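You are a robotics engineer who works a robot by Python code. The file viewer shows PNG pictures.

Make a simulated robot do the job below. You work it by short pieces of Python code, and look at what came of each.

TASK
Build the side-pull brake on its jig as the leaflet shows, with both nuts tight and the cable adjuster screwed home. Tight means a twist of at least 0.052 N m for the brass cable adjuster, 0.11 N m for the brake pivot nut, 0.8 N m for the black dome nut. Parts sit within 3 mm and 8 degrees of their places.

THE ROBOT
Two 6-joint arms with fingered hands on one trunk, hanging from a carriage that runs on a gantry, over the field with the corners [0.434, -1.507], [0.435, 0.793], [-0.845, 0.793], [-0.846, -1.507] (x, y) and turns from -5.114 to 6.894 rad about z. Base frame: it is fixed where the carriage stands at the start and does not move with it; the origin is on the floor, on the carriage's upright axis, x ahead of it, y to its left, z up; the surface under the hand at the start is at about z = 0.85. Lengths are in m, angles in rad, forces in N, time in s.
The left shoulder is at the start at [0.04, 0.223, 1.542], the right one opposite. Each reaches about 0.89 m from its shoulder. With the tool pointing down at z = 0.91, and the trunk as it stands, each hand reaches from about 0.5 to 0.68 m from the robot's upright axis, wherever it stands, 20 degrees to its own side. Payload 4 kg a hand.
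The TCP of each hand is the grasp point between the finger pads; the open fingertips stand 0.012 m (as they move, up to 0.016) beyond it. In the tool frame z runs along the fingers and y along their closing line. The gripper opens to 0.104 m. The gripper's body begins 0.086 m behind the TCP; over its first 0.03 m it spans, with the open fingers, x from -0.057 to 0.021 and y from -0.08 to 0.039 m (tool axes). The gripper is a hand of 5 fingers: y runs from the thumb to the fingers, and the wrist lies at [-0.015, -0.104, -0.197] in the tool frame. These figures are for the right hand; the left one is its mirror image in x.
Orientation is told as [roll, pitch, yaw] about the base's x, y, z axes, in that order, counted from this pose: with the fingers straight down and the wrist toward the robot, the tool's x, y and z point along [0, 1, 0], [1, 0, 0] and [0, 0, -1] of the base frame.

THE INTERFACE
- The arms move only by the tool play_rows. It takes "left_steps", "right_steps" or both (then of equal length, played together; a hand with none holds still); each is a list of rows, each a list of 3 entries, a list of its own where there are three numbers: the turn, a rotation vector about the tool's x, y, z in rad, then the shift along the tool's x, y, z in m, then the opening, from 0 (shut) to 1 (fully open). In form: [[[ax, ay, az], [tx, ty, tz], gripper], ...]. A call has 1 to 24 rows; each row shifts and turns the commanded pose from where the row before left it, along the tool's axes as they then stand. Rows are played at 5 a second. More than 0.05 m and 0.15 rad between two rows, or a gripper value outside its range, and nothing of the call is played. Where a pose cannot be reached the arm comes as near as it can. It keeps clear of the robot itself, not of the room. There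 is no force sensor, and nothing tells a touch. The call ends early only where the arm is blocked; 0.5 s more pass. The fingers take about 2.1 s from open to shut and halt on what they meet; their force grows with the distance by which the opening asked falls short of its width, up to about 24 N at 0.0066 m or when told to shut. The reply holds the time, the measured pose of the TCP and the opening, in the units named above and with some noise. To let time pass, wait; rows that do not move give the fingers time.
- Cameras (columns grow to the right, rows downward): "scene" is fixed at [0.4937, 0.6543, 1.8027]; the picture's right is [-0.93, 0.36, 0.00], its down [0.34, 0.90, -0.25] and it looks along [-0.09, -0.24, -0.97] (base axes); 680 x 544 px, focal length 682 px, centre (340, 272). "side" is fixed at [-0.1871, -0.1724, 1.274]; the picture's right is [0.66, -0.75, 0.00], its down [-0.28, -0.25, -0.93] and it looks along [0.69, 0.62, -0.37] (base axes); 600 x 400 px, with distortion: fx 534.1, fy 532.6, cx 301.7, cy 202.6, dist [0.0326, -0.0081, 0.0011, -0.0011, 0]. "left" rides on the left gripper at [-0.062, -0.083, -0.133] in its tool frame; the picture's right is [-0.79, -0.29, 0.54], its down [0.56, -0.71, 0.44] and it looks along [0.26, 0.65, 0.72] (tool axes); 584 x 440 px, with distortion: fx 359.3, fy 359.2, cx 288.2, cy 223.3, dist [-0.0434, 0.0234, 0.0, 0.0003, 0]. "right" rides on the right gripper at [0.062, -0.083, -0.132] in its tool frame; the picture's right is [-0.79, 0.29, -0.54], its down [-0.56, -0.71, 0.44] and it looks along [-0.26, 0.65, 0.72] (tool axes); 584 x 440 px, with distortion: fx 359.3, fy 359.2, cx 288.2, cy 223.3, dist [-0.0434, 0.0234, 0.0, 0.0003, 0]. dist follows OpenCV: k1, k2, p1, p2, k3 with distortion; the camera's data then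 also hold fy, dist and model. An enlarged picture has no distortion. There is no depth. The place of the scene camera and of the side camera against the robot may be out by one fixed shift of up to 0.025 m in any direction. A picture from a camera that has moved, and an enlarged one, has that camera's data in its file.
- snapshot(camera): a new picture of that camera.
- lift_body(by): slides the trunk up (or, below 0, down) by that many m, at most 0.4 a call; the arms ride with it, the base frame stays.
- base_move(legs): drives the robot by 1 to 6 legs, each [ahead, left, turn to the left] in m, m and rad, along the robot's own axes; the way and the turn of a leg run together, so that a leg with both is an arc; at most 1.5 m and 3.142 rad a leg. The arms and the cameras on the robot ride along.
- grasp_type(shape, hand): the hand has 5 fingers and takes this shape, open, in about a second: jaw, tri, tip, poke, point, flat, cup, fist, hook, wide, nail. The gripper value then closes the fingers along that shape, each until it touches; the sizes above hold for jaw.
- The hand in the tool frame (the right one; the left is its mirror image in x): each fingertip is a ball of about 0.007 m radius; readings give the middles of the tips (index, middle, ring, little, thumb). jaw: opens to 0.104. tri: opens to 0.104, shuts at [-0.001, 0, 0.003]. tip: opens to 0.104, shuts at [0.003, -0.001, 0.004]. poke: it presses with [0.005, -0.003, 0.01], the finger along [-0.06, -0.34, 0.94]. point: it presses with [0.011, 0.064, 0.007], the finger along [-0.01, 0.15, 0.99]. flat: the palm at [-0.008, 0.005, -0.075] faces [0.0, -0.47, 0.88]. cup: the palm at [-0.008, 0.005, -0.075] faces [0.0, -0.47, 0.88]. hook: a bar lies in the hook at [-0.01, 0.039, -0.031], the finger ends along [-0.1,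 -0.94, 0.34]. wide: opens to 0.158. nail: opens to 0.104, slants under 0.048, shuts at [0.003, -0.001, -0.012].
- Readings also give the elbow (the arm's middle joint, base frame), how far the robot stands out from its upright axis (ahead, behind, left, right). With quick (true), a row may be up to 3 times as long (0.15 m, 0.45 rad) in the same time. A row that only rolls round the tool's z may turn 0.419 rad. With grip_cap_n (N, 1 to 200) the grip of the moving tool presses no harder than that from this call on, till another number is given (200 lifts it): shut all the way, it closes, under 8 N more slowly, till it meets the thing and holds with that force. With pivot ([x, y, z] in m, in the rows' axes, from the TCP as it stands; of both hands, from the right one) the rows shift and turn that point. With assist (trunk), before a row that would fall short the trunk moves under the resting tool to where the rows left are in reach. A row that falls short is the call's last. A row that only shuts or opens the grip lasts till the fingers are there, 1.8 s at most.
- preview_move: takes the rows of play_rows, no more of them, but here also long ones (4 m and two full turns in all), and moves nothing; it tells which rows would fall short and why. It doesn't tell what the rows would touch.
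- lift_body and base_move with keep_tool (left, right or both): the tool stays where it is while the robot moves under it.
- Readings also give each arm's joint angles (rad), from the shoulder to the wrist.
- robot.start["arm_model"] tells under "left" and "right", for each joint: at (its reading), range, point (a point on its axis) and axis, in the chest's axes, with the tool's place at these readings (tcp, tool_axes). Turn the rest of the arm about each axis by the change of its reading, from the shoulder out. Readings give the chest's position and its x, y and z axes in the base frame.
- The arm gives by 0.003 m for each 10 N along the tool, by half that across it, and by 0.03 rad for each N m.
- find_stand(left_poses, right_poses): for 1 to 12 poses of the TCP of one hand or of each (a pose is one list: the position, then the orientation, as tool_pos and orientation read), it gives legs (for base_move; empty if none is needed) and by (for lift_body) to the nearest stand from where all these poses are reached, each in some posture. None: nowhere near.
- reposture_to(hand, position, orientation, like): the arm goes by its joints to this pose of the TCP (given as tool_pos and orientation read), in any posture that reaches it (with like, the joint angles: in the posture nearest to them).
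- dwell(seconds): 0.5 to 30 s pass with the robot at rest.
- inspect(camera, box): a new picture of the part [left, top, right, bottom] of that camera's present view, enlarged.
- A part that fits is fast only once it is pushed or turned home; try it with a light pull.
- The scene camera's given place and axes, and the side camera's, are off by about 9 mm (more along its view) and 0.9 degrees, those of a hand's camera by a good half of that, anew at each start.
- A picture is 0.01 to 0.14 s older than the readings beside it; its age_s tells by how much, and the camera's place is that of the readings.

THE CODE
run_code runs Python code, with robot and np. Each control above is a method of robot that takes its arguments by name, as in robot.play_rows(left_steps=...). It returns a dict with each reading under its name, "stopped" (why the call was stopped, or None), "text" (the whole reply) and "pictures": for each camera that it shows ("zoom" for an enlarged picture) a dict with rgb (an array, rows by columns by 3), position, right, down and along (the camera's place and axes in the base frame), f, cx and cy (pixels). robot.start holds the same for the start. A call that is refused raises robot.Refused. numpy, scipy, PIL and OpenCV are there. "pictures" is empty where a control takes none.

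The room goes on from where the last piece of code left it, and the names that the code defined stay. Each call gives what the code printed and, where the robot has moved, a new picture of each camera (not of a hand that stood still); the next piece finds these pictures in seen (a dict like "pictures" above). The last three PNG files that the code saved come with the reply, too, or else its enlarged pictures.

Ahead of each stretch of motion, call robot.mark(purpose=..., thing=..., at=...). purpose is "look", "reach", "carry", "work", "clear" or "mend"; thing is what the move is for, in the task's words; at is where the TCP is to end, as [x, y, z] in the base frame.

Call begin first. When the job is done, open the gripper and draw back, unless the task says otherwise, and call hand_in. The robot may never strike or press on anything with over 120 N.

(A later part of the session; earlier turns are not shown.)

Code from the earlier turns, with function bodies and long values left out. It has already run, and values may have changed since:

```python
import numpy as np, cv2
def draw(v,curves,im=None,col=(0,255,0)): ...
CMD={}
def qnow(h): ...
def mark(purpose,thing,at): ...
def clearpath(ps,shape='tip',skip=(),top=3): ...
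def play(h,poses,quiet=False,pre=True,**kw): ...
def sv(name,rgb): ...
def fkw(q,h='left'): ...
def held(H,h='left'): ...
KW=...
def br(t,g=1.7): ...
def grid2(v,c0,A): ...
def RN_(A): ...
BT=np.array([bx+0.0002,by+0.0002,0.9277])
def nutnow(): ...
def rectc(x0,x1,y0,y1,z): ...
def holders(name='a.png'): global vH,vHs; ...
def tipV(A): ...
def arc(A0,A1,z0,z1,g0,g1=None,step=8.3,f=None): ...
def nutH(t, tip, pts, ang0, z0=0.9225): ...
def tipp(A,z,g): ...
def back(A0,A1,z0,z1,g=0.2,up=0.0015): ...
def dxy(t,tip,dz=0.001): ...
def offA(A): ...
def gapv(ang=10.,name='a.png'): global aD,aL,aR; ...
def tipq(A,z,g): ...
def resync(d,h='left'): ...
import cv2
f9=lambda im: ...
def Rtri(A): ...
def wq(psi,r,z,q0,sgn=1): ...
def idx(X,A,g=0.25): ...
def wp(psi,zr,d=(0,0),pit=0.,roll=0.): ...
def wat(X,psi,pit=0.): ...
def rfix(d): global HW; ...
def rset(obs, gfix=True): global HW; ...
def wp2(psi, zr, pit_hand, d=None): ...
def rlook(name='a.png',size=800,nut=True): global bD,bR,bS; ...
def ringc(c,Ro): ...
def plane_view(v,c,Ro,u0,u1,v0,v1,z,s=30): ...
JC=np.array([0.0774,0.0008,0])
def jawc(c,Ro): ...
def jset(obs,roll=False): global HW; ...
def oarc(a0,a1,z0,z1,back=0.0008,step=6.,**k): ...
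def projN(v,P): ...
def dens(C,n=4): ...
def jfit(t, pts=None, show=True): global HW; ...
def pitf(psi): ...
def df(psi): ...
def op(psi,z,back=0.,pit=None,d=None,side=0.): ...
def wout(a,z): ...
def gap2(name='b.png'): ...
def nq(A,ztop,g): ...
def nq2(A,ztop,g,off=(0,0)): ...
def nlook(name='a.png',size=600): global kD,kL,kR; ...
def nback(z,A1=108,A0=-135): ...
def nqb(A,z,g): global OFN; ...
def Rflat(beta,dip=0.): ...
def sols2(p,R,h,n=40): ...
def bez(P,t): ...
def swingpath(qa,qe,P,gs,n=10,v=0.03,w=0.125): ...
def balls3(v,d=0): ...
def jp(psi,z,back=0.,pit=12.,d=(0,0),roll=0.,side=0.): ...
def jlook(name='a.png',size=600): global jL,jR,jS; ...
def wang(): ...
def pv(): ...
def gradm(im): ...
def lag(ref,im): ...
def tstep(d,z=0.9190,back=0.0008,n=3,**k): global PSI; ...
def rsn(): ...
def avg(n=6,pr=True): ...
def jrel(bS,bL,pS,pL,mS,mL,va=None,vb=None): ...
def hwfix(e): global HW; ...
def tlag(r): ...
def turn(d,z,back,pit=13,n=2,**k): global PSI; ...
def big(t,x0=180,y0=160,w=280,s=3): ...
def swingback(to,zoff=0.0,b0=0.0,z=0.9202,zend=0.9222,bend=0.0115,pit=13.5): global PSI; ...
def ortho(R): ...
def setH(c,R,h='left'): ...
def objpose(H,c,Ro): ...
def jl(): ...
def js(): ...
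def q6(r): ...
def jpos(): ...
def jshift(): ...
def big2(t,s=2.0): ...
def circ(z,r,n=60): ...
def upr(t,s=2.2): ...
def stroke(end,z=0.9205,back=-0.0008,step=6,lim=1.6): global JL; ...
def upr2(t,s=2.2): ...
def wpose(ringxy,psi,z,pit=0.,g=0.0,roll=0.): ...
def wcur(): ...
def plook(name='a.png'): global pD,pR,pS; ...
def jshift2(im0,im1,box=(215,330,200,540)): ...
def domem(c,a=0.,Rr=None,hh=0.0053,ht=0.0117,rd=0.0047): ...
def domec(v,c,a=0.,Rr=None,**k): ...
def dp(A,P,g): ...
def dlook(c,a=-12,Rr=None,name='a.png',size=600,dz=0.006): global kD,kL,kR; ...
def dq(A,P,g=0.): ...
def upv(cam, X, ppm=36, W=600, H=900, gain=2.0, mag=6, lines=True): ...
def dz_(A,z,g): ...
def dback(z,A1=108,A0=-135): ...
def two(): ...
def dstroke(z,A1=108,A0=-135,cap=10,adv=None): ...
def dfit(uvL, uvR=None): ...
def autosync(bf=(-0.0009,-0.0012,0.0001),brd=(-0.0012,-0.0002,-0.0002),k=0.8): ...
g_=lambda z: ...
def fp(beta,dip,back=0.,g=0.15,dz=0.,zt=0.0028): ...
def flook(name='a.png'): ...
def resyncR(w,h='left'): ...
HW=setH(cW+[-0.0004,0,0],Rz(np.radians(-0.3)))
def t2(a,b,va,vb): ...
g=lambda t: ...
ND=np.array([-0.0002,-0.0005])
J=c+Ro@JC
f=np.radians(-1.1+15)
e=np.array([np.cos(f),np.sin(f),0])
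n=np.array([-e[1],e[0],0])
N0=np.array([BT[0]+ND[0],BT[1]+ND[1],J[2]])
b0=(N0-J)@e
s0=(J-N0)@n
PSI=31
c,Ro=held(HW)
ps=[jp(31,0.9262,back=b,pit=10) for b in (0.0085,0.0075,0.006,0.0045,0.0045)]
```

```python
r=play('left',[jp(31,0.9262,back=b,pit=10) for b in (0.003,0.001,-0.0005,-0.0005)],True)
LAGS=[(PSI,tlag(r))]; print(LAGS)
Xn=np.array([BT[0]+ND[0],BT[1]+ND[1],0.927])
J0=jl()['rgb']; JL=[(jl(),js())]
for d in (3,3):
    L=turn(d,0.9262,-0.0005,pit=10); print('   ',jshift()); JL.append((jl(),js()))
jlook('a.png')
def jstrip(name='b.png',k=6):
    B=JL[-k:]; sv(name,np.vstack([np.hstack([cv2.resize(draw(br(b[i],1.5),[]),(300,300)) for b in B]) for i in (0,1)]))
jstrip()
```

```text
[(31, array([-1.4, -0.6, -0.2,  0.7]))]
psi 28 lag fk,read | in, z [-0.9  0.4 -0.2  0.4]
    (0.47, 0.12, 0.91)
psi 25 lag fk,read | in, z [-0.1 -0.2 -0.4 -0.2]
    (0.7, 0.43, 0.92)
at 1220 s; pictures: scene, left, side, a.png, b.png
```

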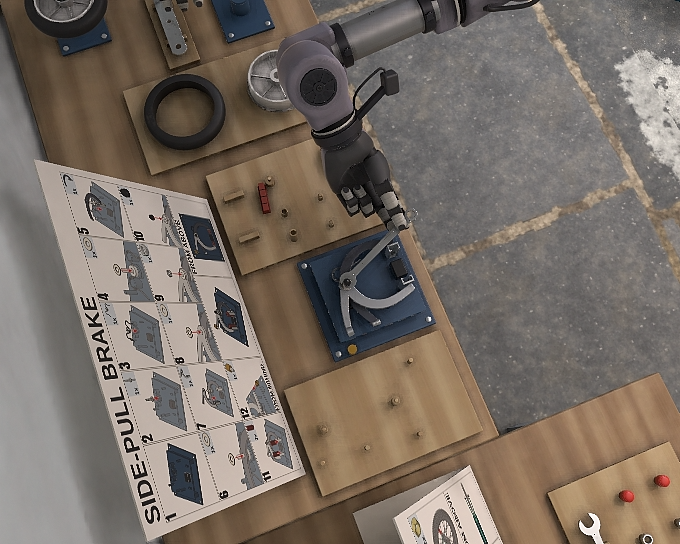

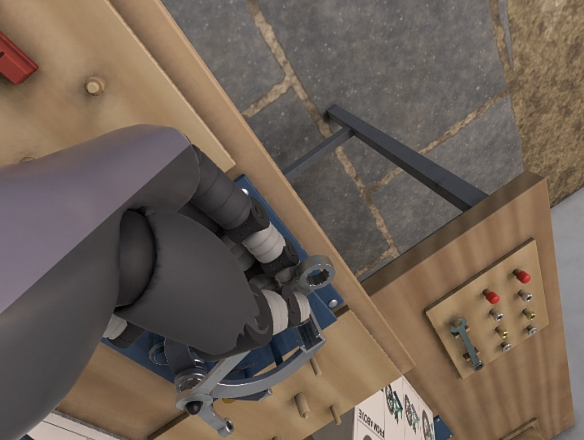

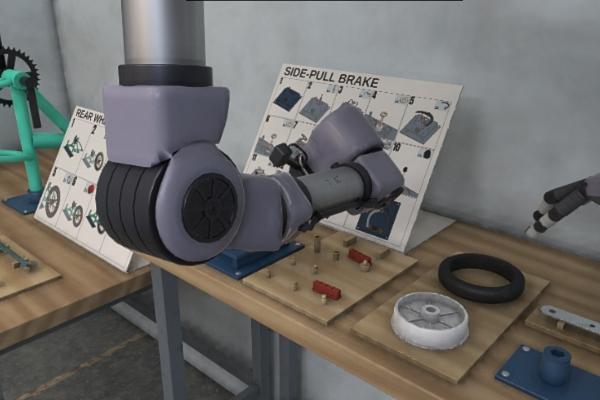

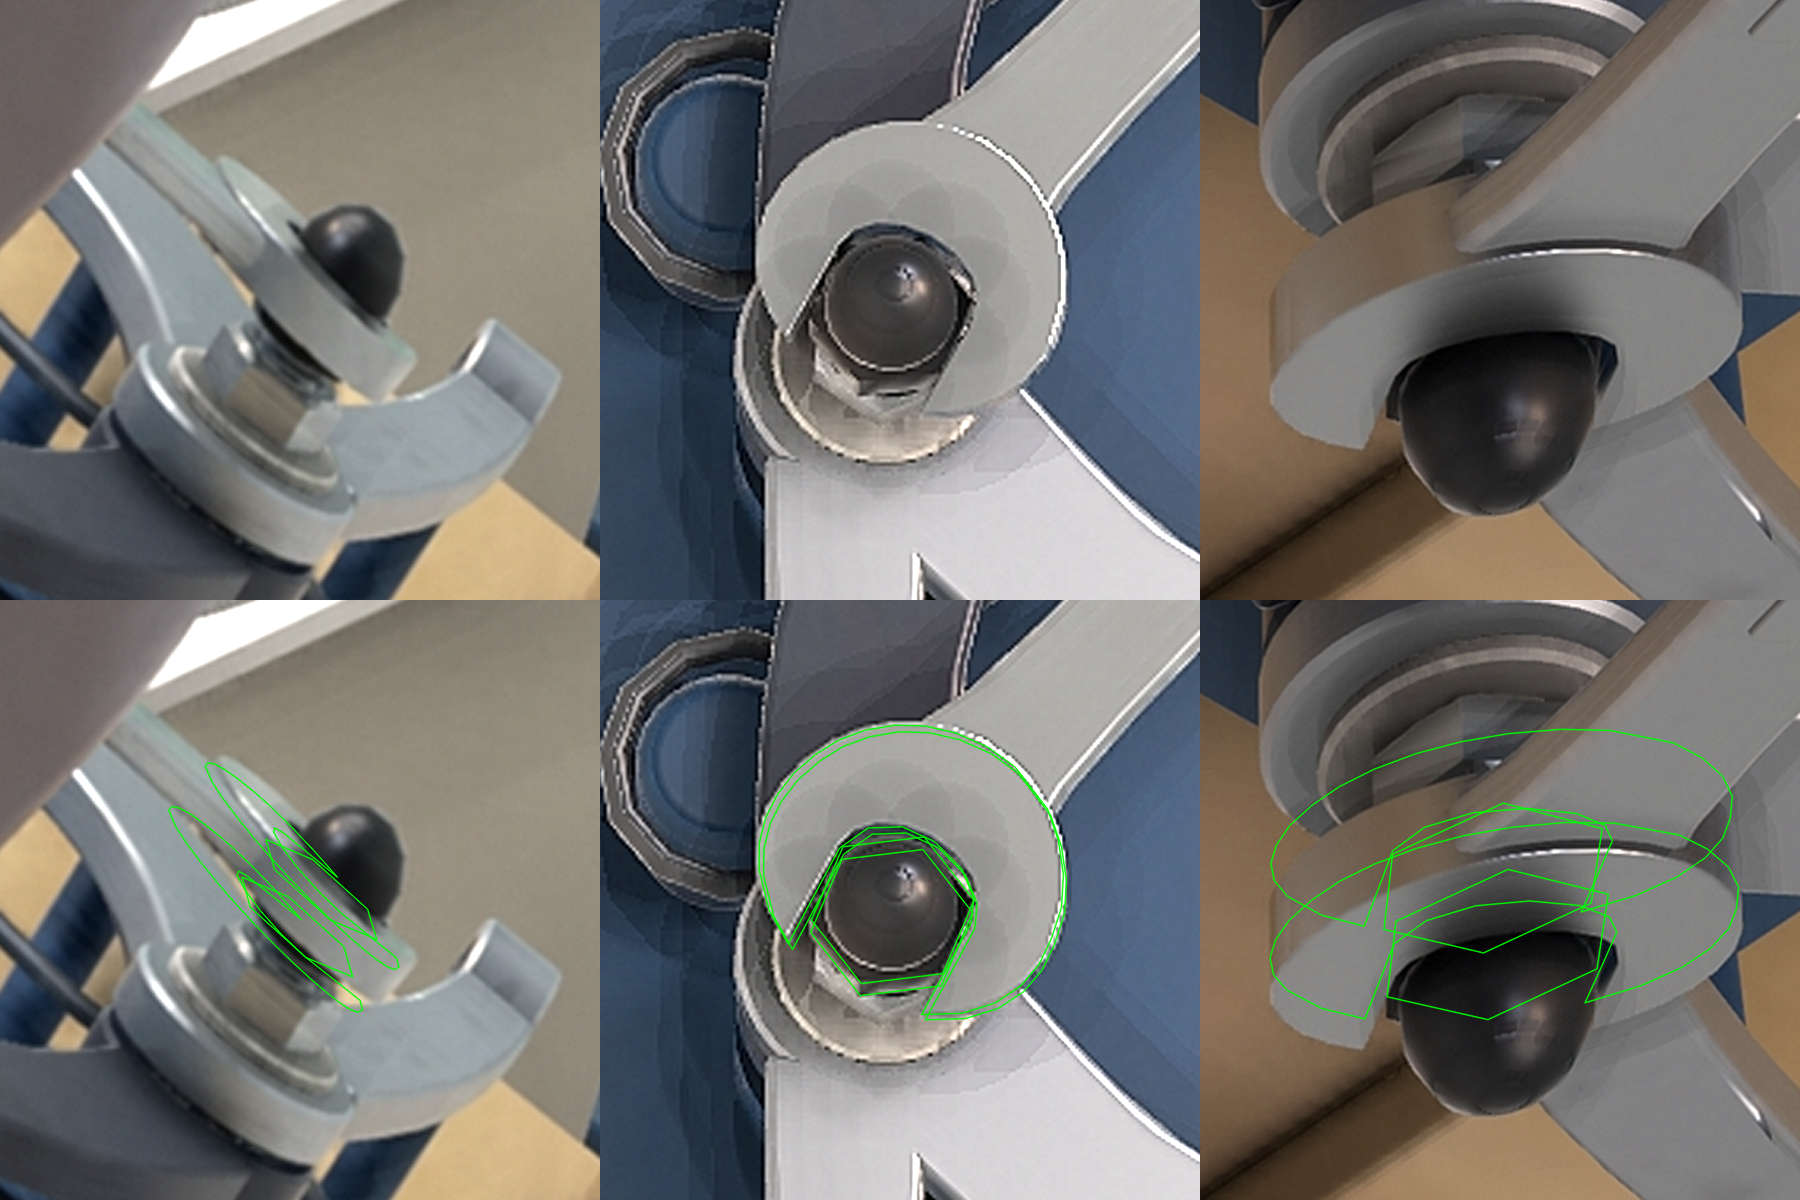

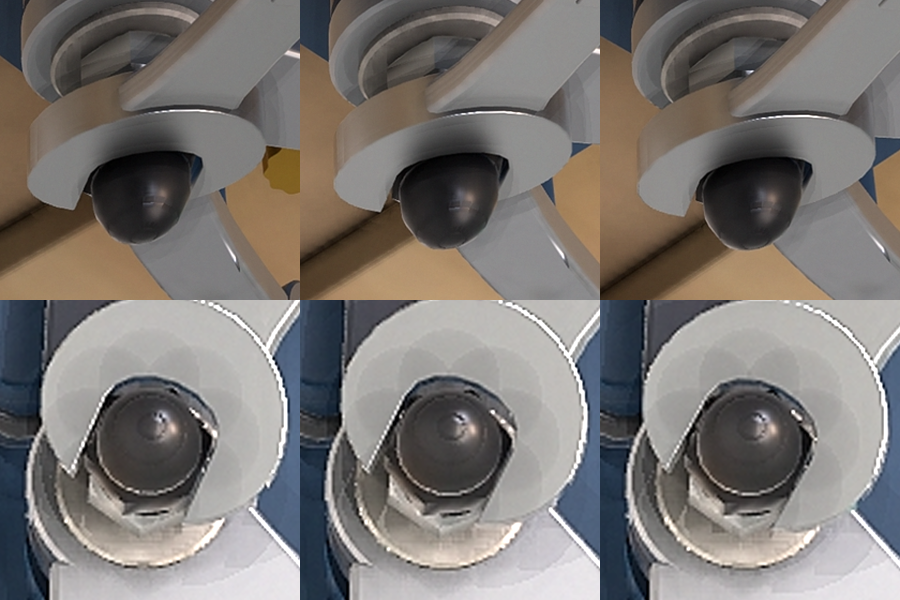

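```python
ZD=0.9249
for d in (3,2,2,2,2,2):
    L=turn(d,ZD,-0.0007,pit=10); s=jshift(); print('   ',s); JL.append((jl(),js()))
    if L[0]>1.6 or s[0]>2.5: break
jlook('a.png'); jstrip()
```

```text
psi 22 lag fk,read | in, z [-0.9 -0.5 -0.5  0.3]
    (0.51, 1.52, 0.89)
psi 20 lag fk,read | in, z [-0.4  0.9 -0.5  0.3]
    (0.47, 1.48, 0.9)
psi 18 lag fk,read | in, z [-0.   0.6 -0.5  0.6]
    (0.9, 1.17, 0.87)
psi 16 lag fk,read | in, z [ 0.9  1.5 -1.5 -0.3]
    (1.48, 1.56, 0.87)
psi 14 lag fk,read | in, z [ 0.8  3.1 -1.6 -0.2]
    (2.03, 1.56, 0.86)
psi 12 lag fk,read | in, z [ 0.5  1.9 -1.2  1.1]
    (1.29, 1.33, 0.87)
at 1226 s; pictures: scene, left, side, a.png, b.png
```

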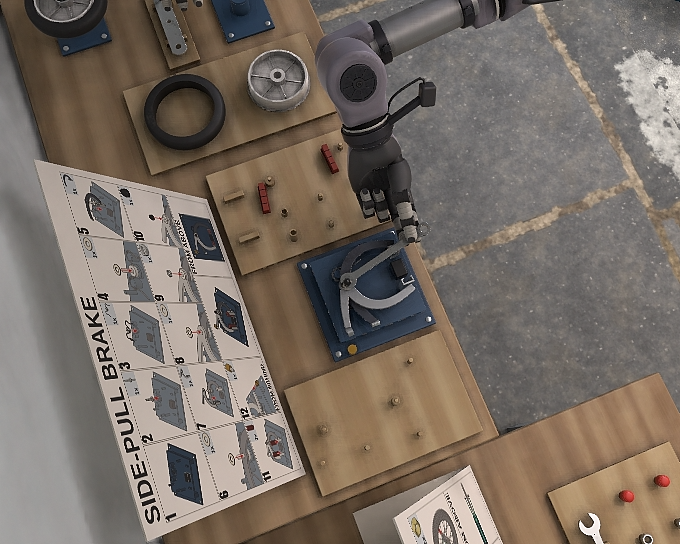

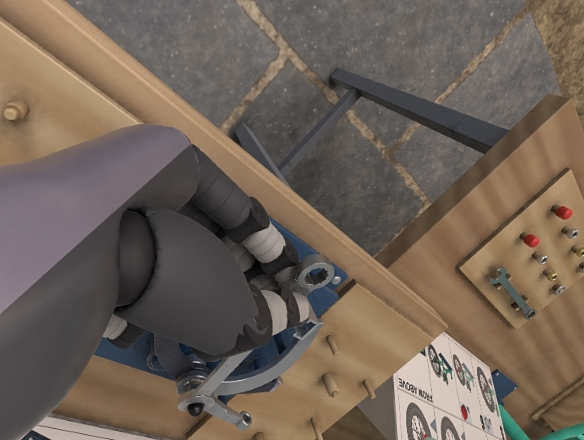

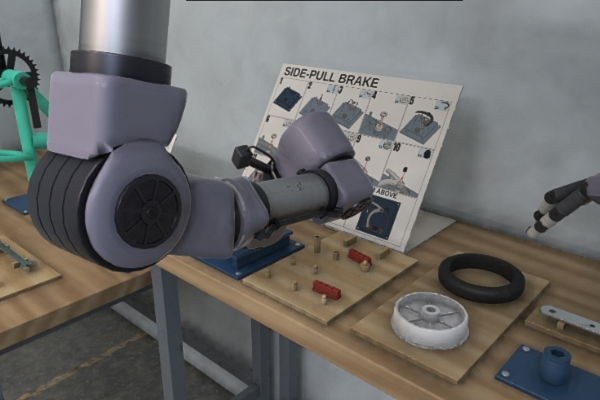

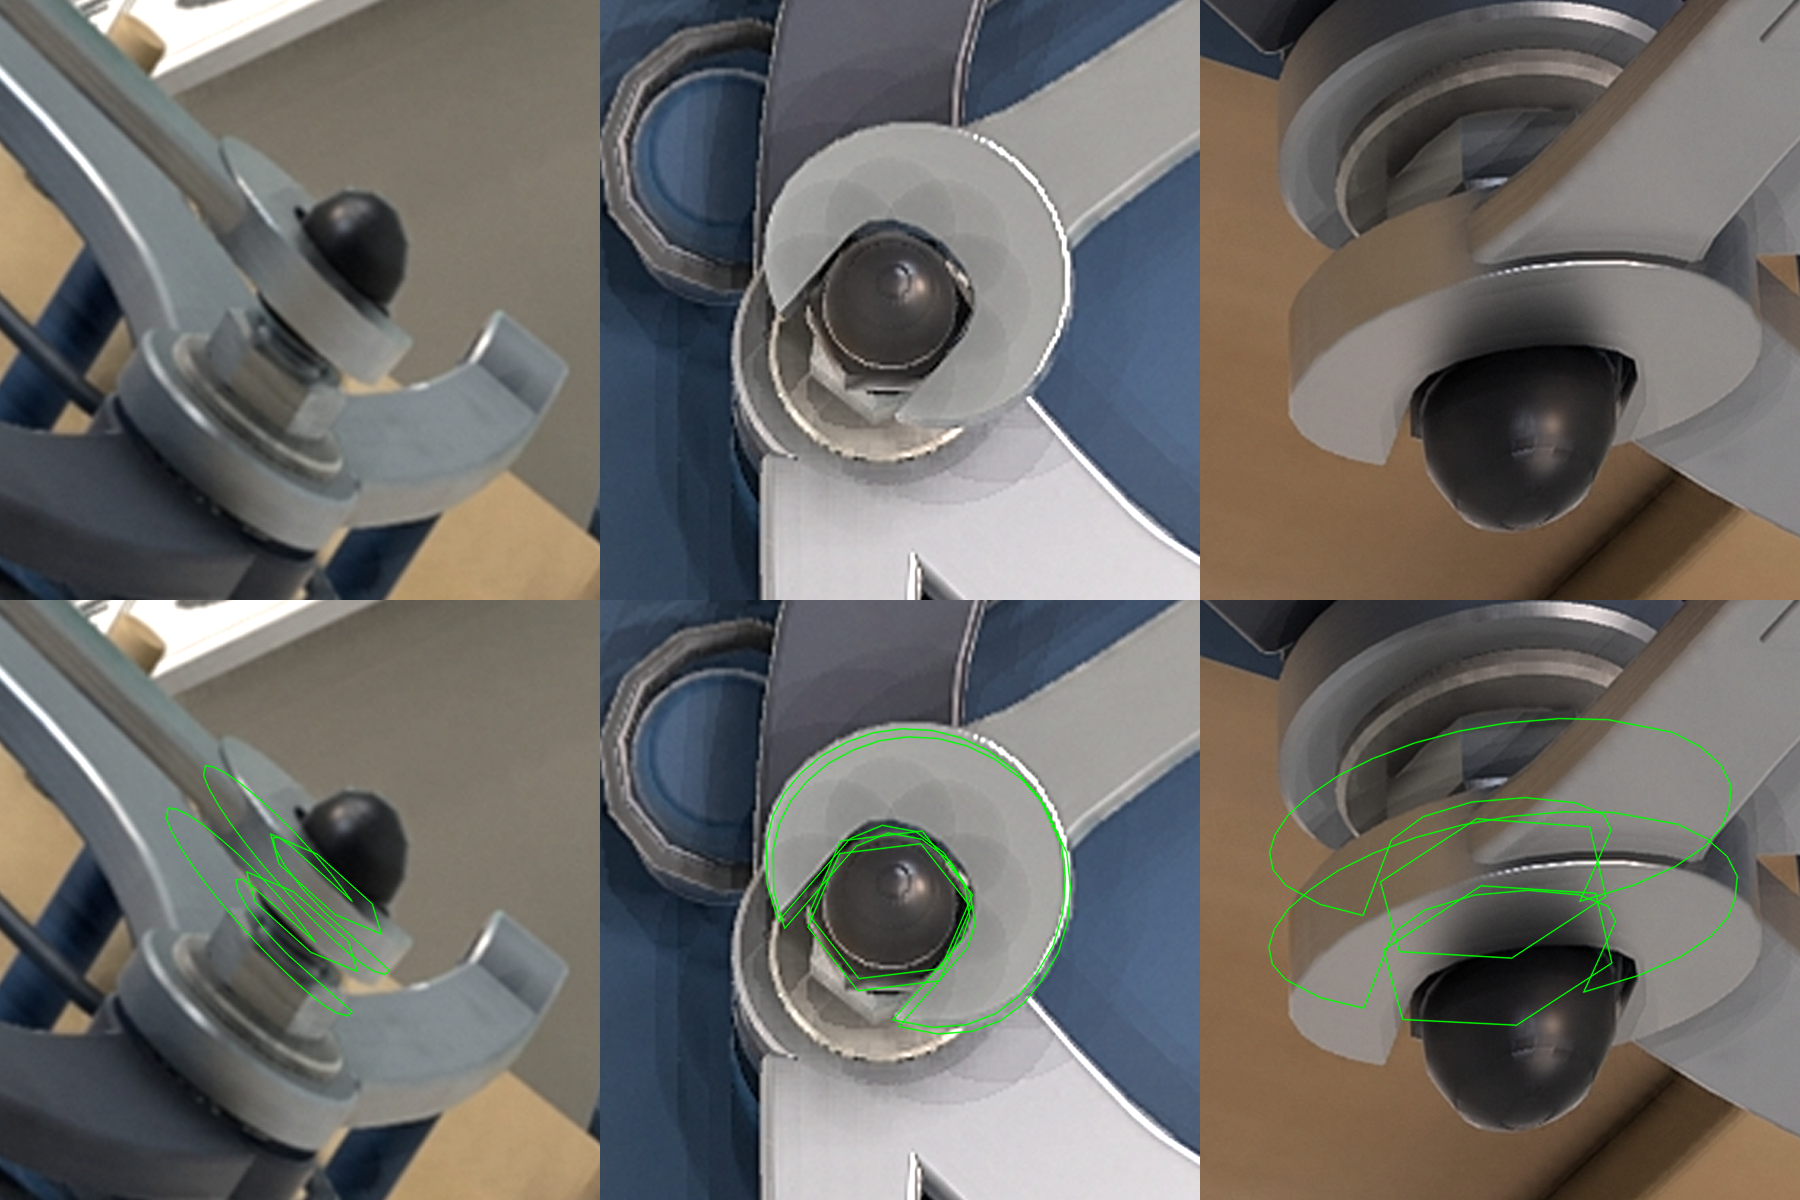

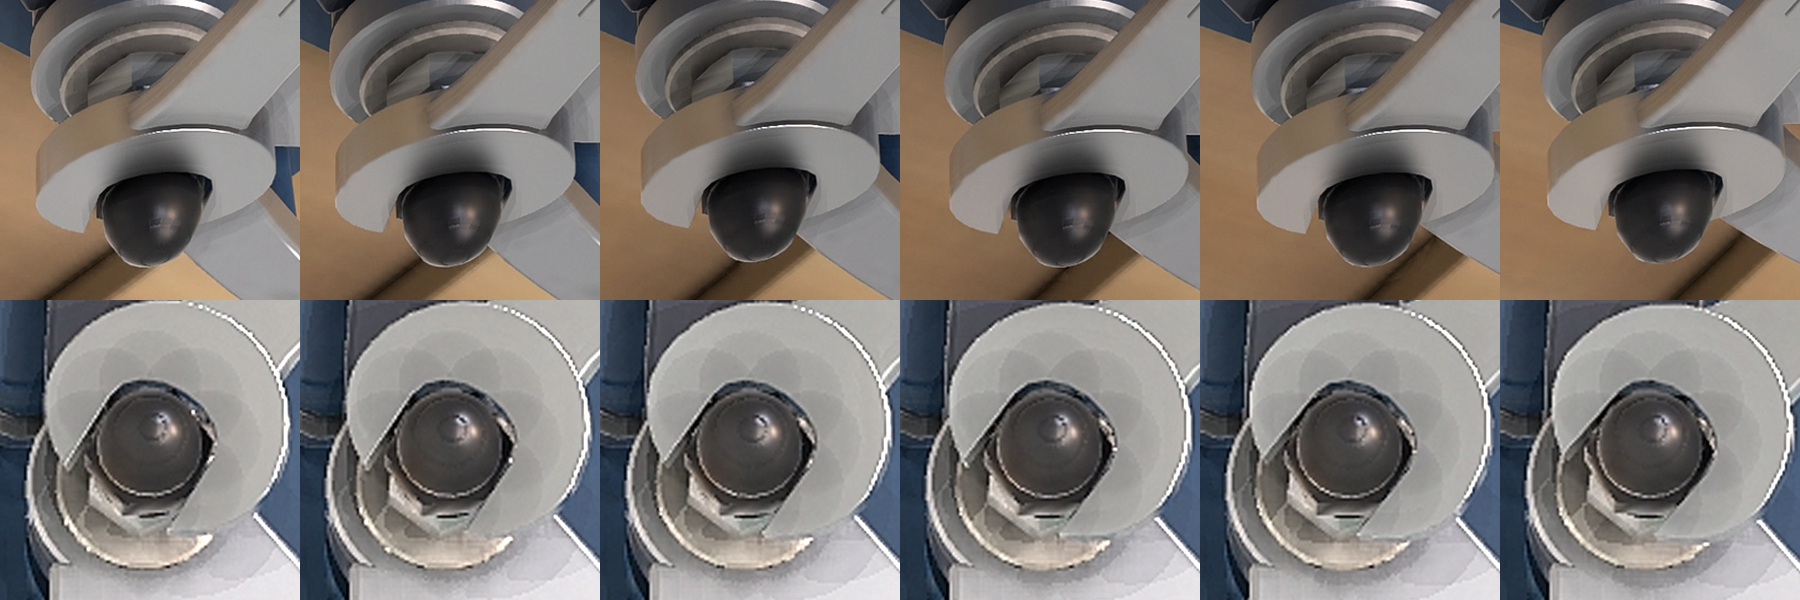

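```python
for d in (2,2,2,2,2):
    L=turn(d,ZD,-0.0007,pit=10); s=jshift(); print('   ',s); JL.append((jl(),js()))
    if L[0]>2.6 or s[0]>4.2 or L[1]>4.2: break
jlook('a.png'); jstrip()
```

```text
psi 10 lag fk,read | in, z [ 0.3  1.5 -1.2  0.6]
    (1.17, 1.6, 0.86)
psi 8 lag fk,read | in, z [ 0.6  1.8 -1.8  0.1]
    (1.88, 1.91, 0.84)
psi 6 lag fk,read | in, z [ 0.8  1.3 -1.3  0.6]
    (1.88, 1.52, 0.84)
psi 4 lag fk,read | in, z [ 1.   1.8 -1.8  0.5]
    (1.76, 1.17, 0.85)
psi 2 lag fk,read | in, z [ 1.4  2.1 -1.1  0.8]
    (2.38, 1.6, 0.82)
at 1230 s; pictures: scene, left, side, a.png, b.png
```

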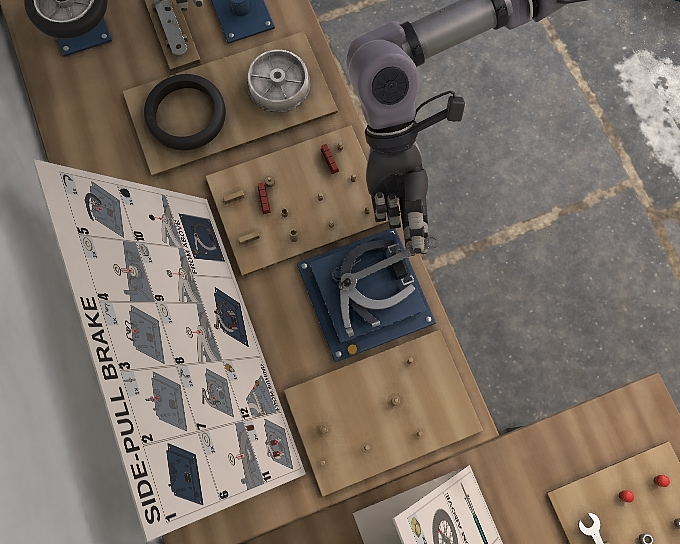

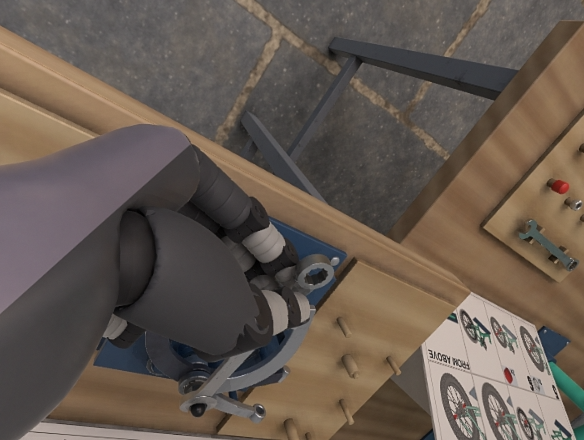

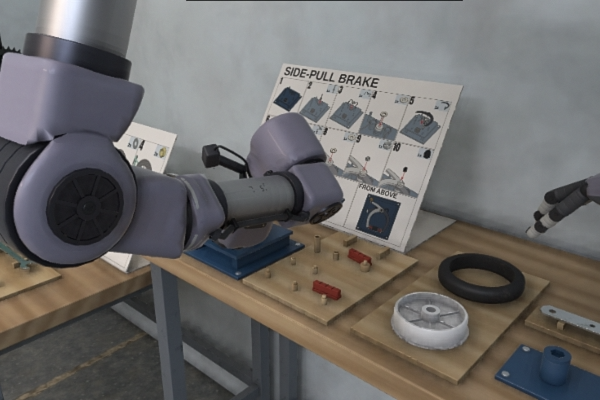

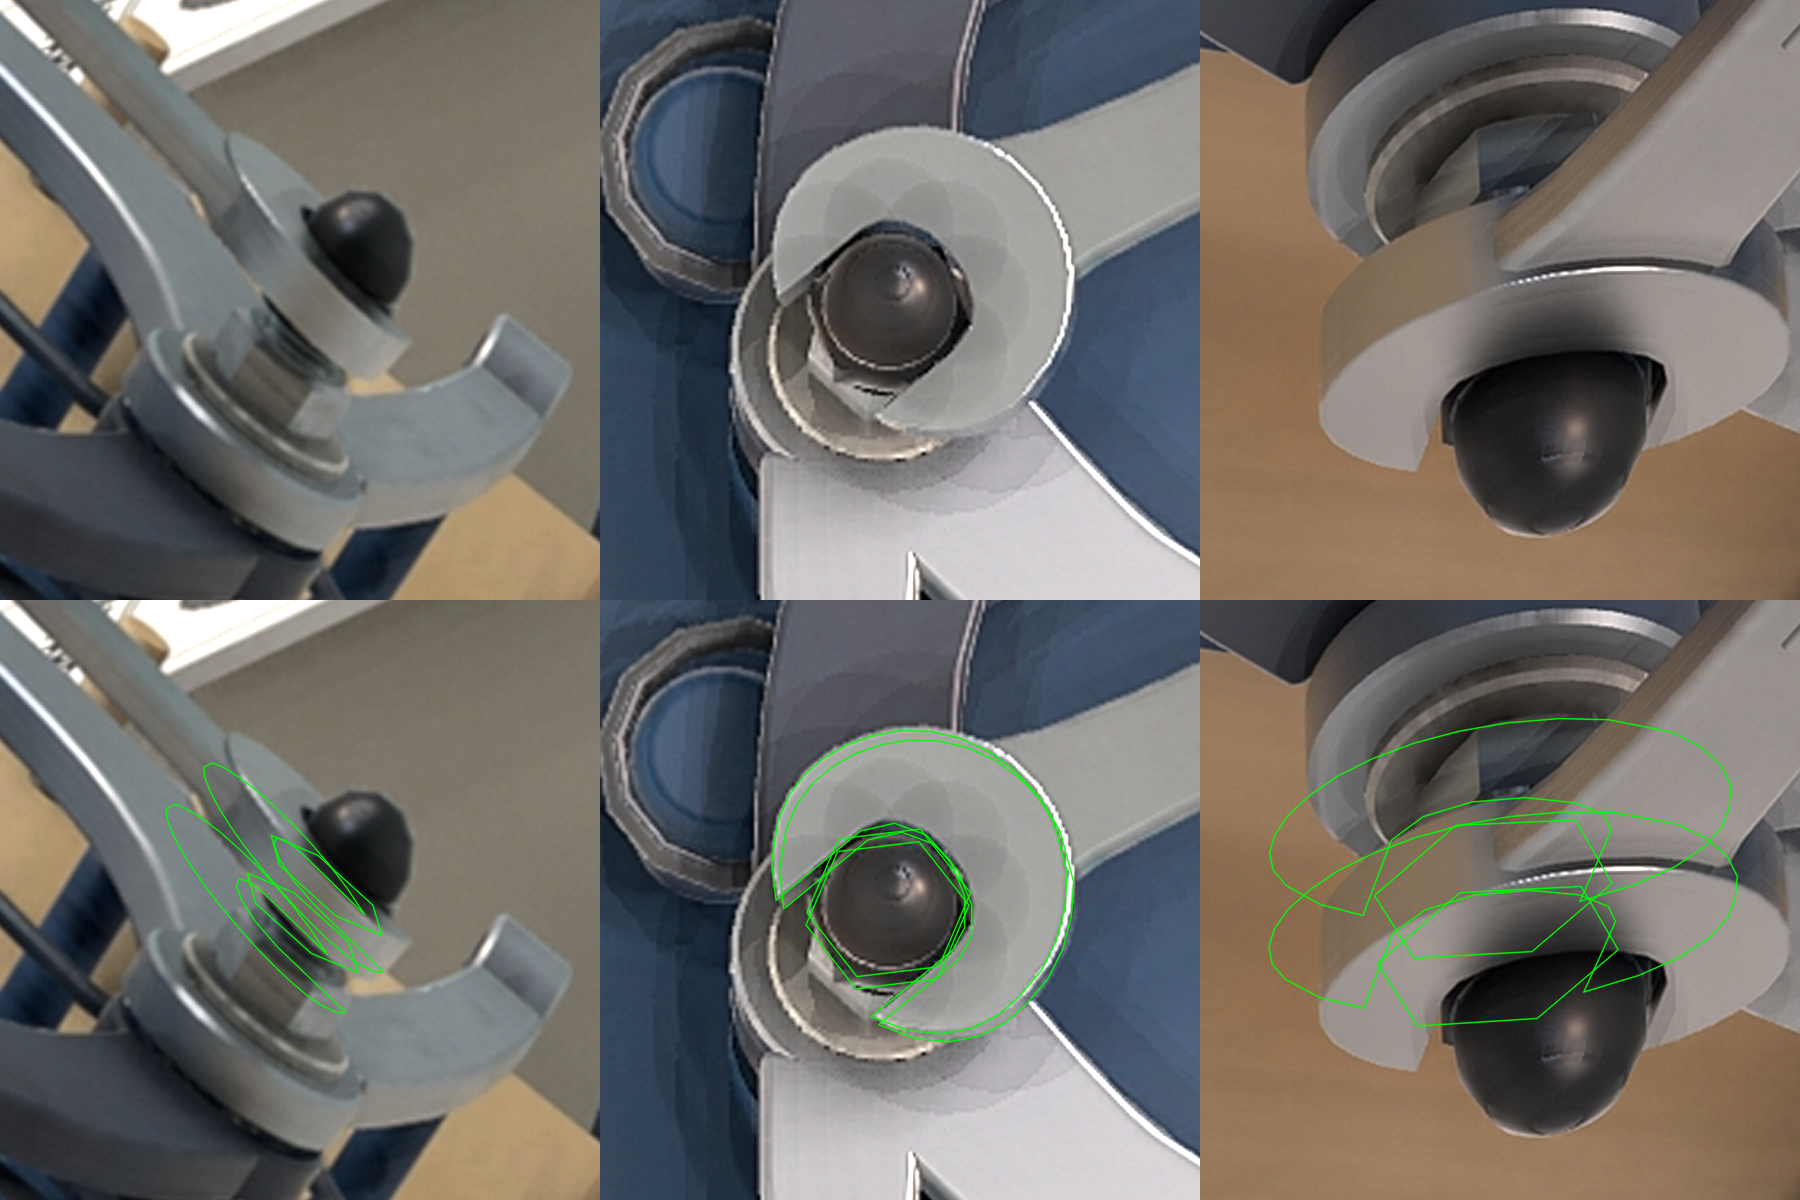

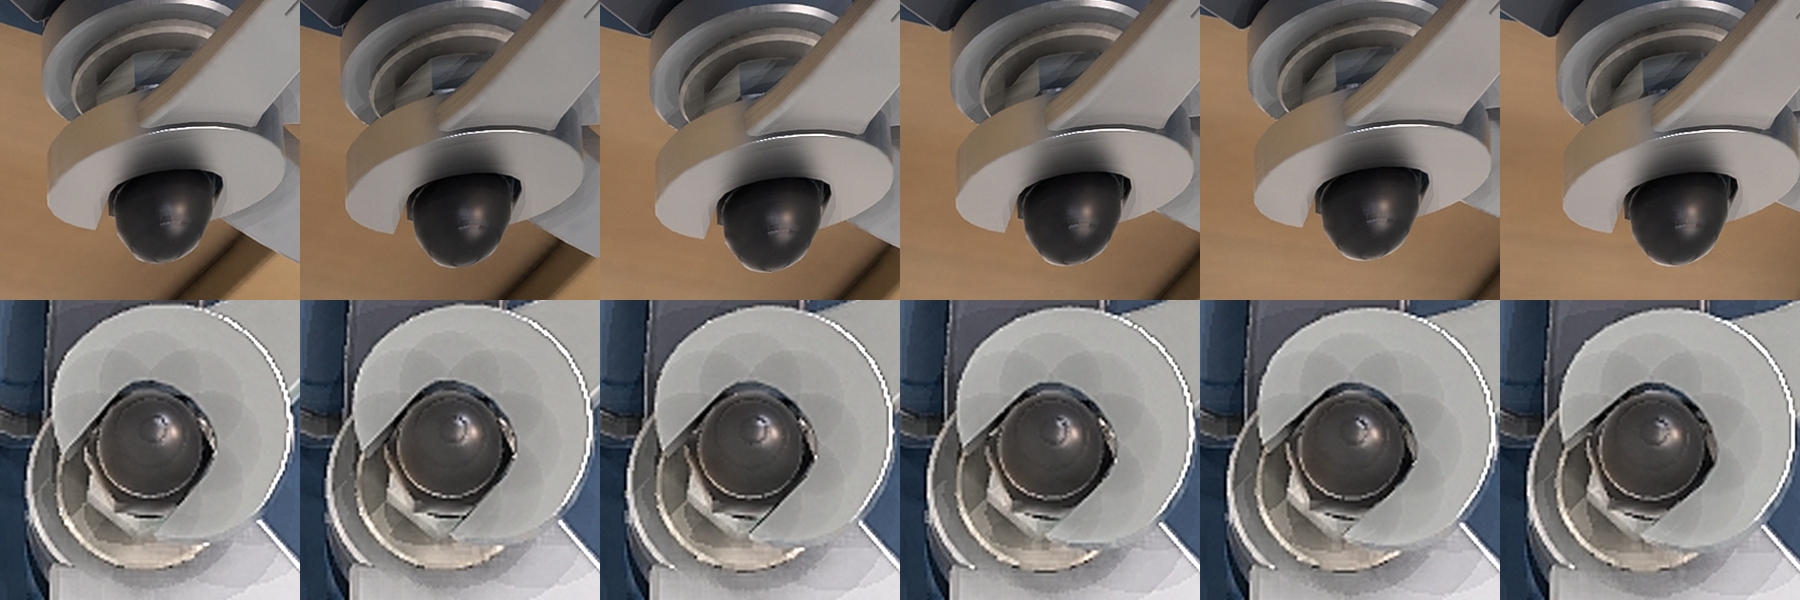

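```python
for d in (3,3,3,3,3,3):
    L=turn(d,ZD,-0.0007,pit=10); s=jshift(); print('   ',s); JL.append((jl(),js()))
    if L[0]>3.2 or s[0]>4.5 or L[1]>4.4: break
jlook('a.png'); jstrip()
```

```text
psi -1 lag fk,read | in, z [ 0.5  2.6 -2.3  0. ]
    (2.3, 1.52, 0.82)
psi -4 lag fk,read | in, z [ 1.   3.3 -1.7 -0.6]
    (2.58, 1.8, 0.8)
psi -7 lag fk,read | in, z [ 1.   2.2 -1.3  0.1]
    (2.77, 1.45, 0.78)
psi -10 lag fk,read | in, z [ 0.3  2.6 -2.2 -0.3]
    (2.54, 1.41, 0.79)
psi -13 lag fk,read | in, z [ 0.1  1.5 -2.  -0.1]
    (2.38, 1.99, 0.8)
psi -16 lag fk,read | in, z [ 0.1  3.3 -2.6 -0.6]
    (2.15, 2.23, 0.79)
at 1236 s; pictures: scene, left, side, a.png, b.png
```

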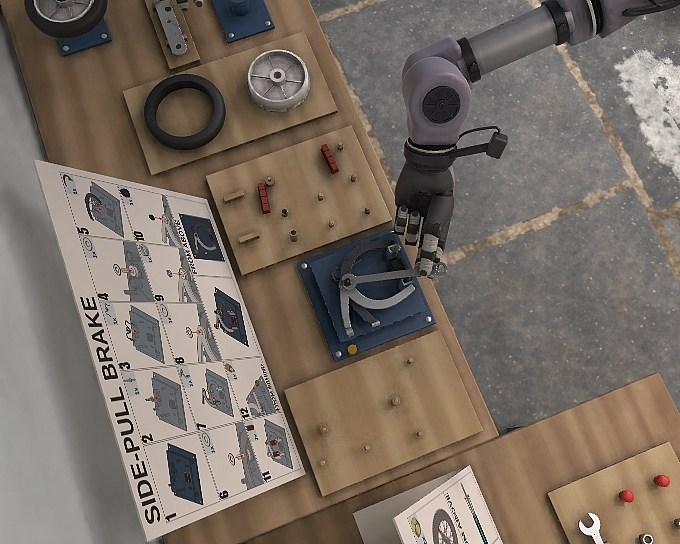

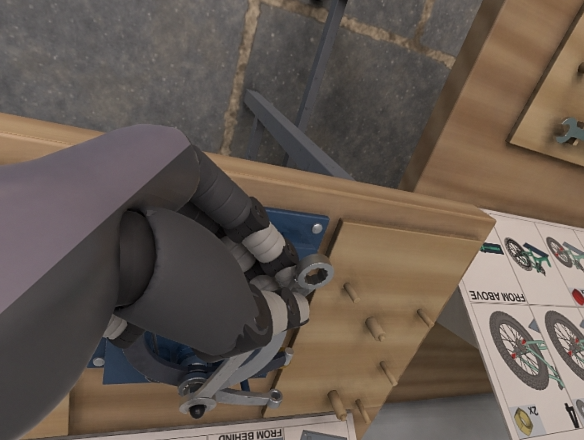

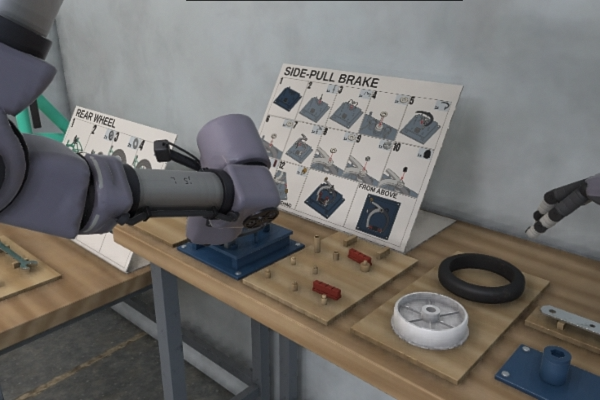

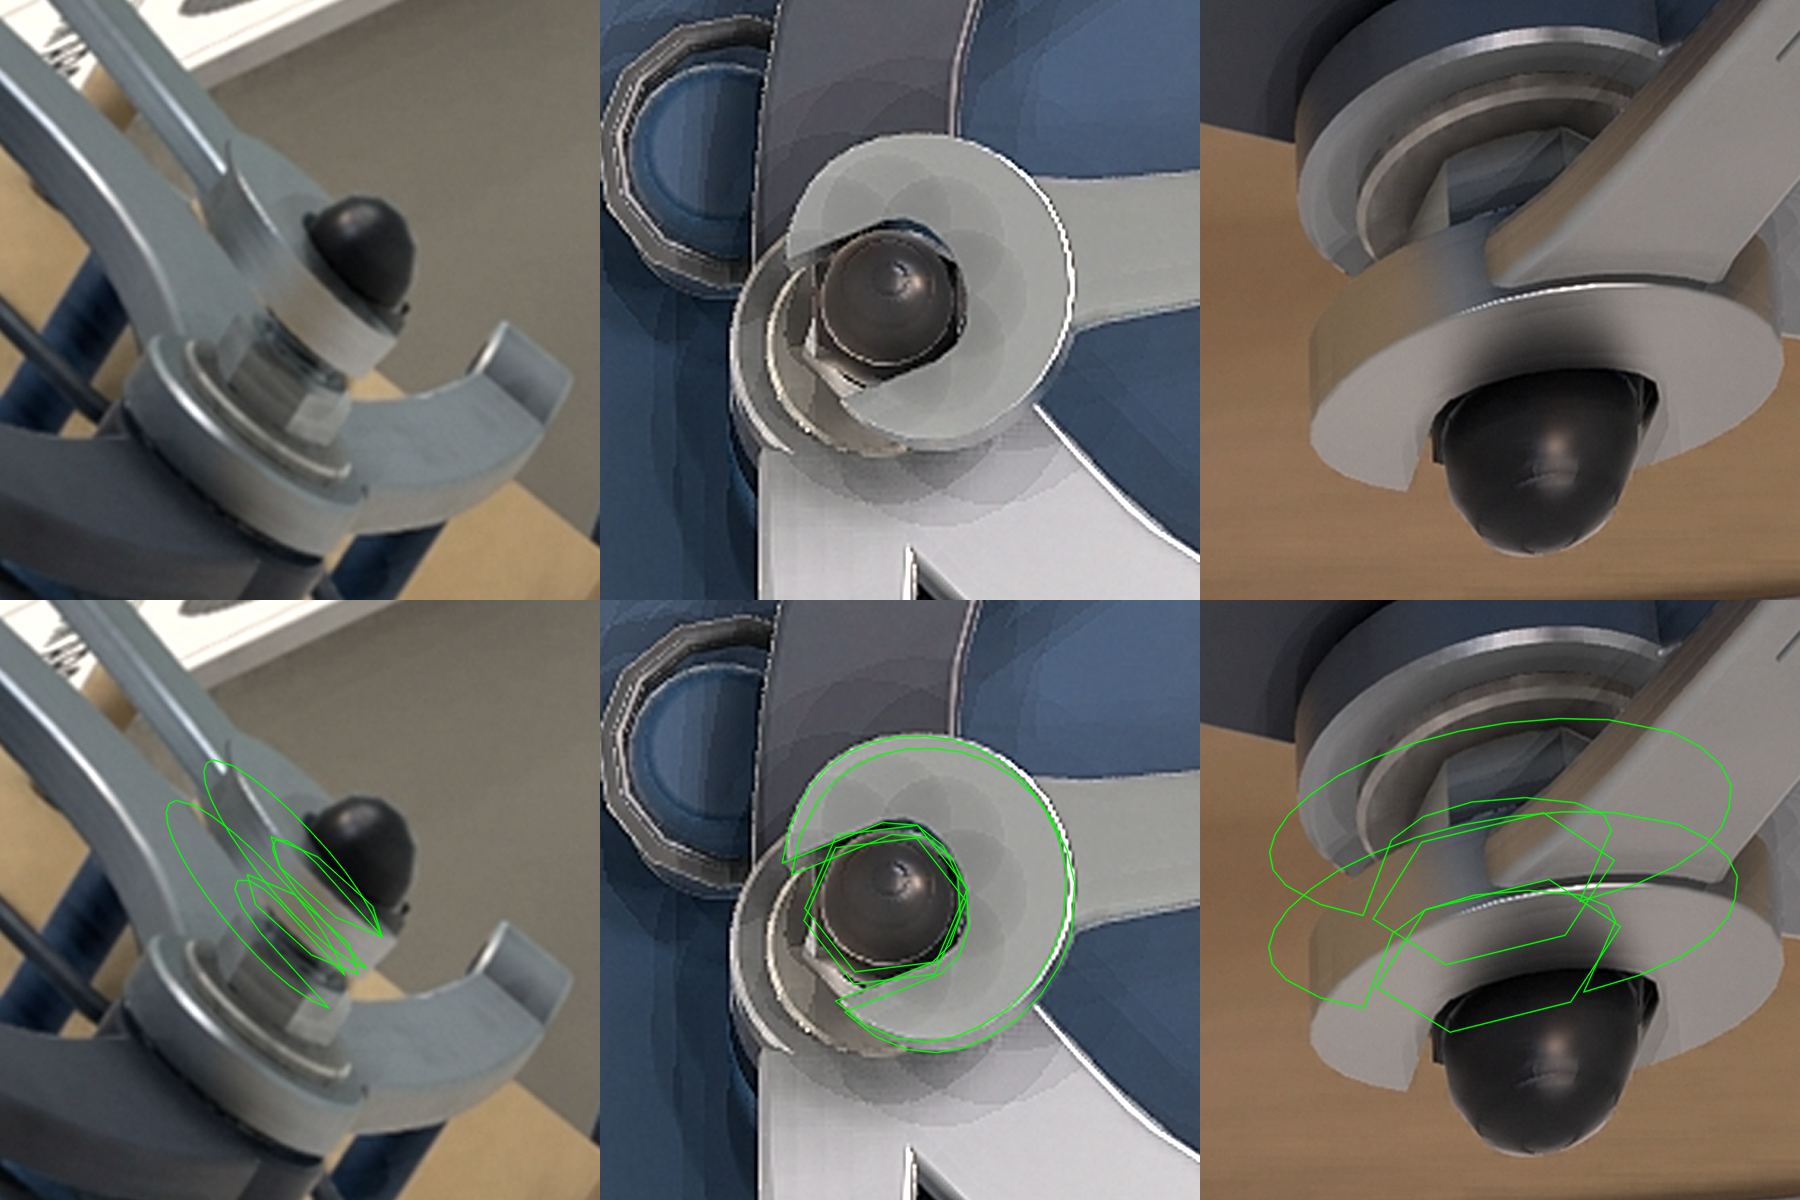

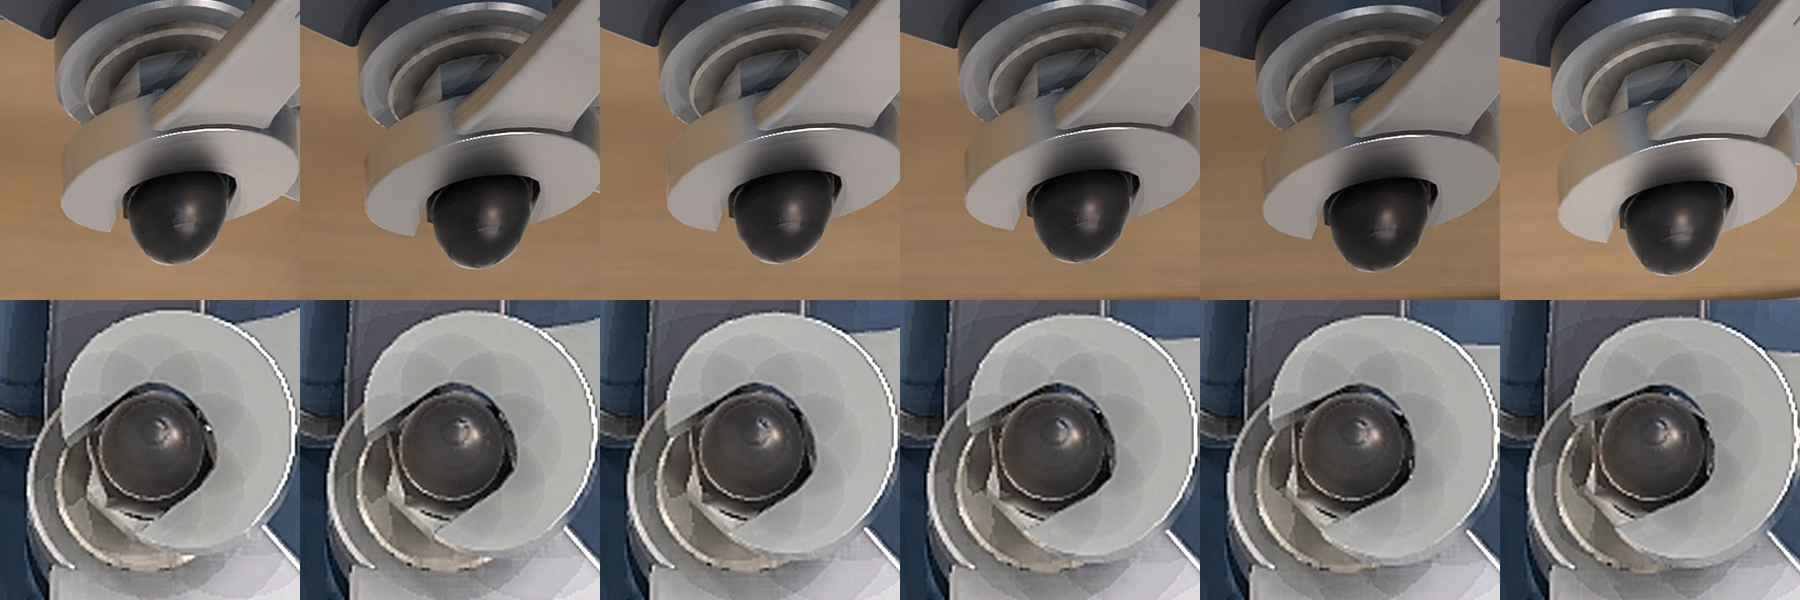

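```python
for d in (5,5,5,5,5,5):
    L=turn(d,ZD,-0.0007,pit=10); s=jshift(); print('   ',s); JL.append((jl(),js()))
    if L[0]>2.6 or s[0]>4.3 or L[1]>4.6: break
jlook('a.png'); jstrip()
```

```text
psi -21 lag fk,read | in, z [ 0.7  3.  -2.4 -0.5]
    (2.23, 1.84, 0.79)
psi -26 lag fk,read | in, z [ 0.4  1.3 -1.9  0.2]
    (1.95, 1.91, 0.77)
psi -31 lag fk,read | in, z [ 0.7  1.6 -2.4  0. ]
    (1.91, 1.52, 0.75)
psi -36 lag fk,read | in, z [ 1.4  2.3 -2.2 -0.1]
    (2.58, 1.68, 0.7)
psi -41 lag fk,read | in, z [ 1.1  1.9 -1.5  0.6]
    (3.52, 2.07, 0.65)
psi -46 lag fk,read | in, z [ 2.4  3.4 -1.8 -0.4]
    (3.83, 2.38, 0.64)
at 1241 s; pictures: scene, left, side, a.png, b.png
```

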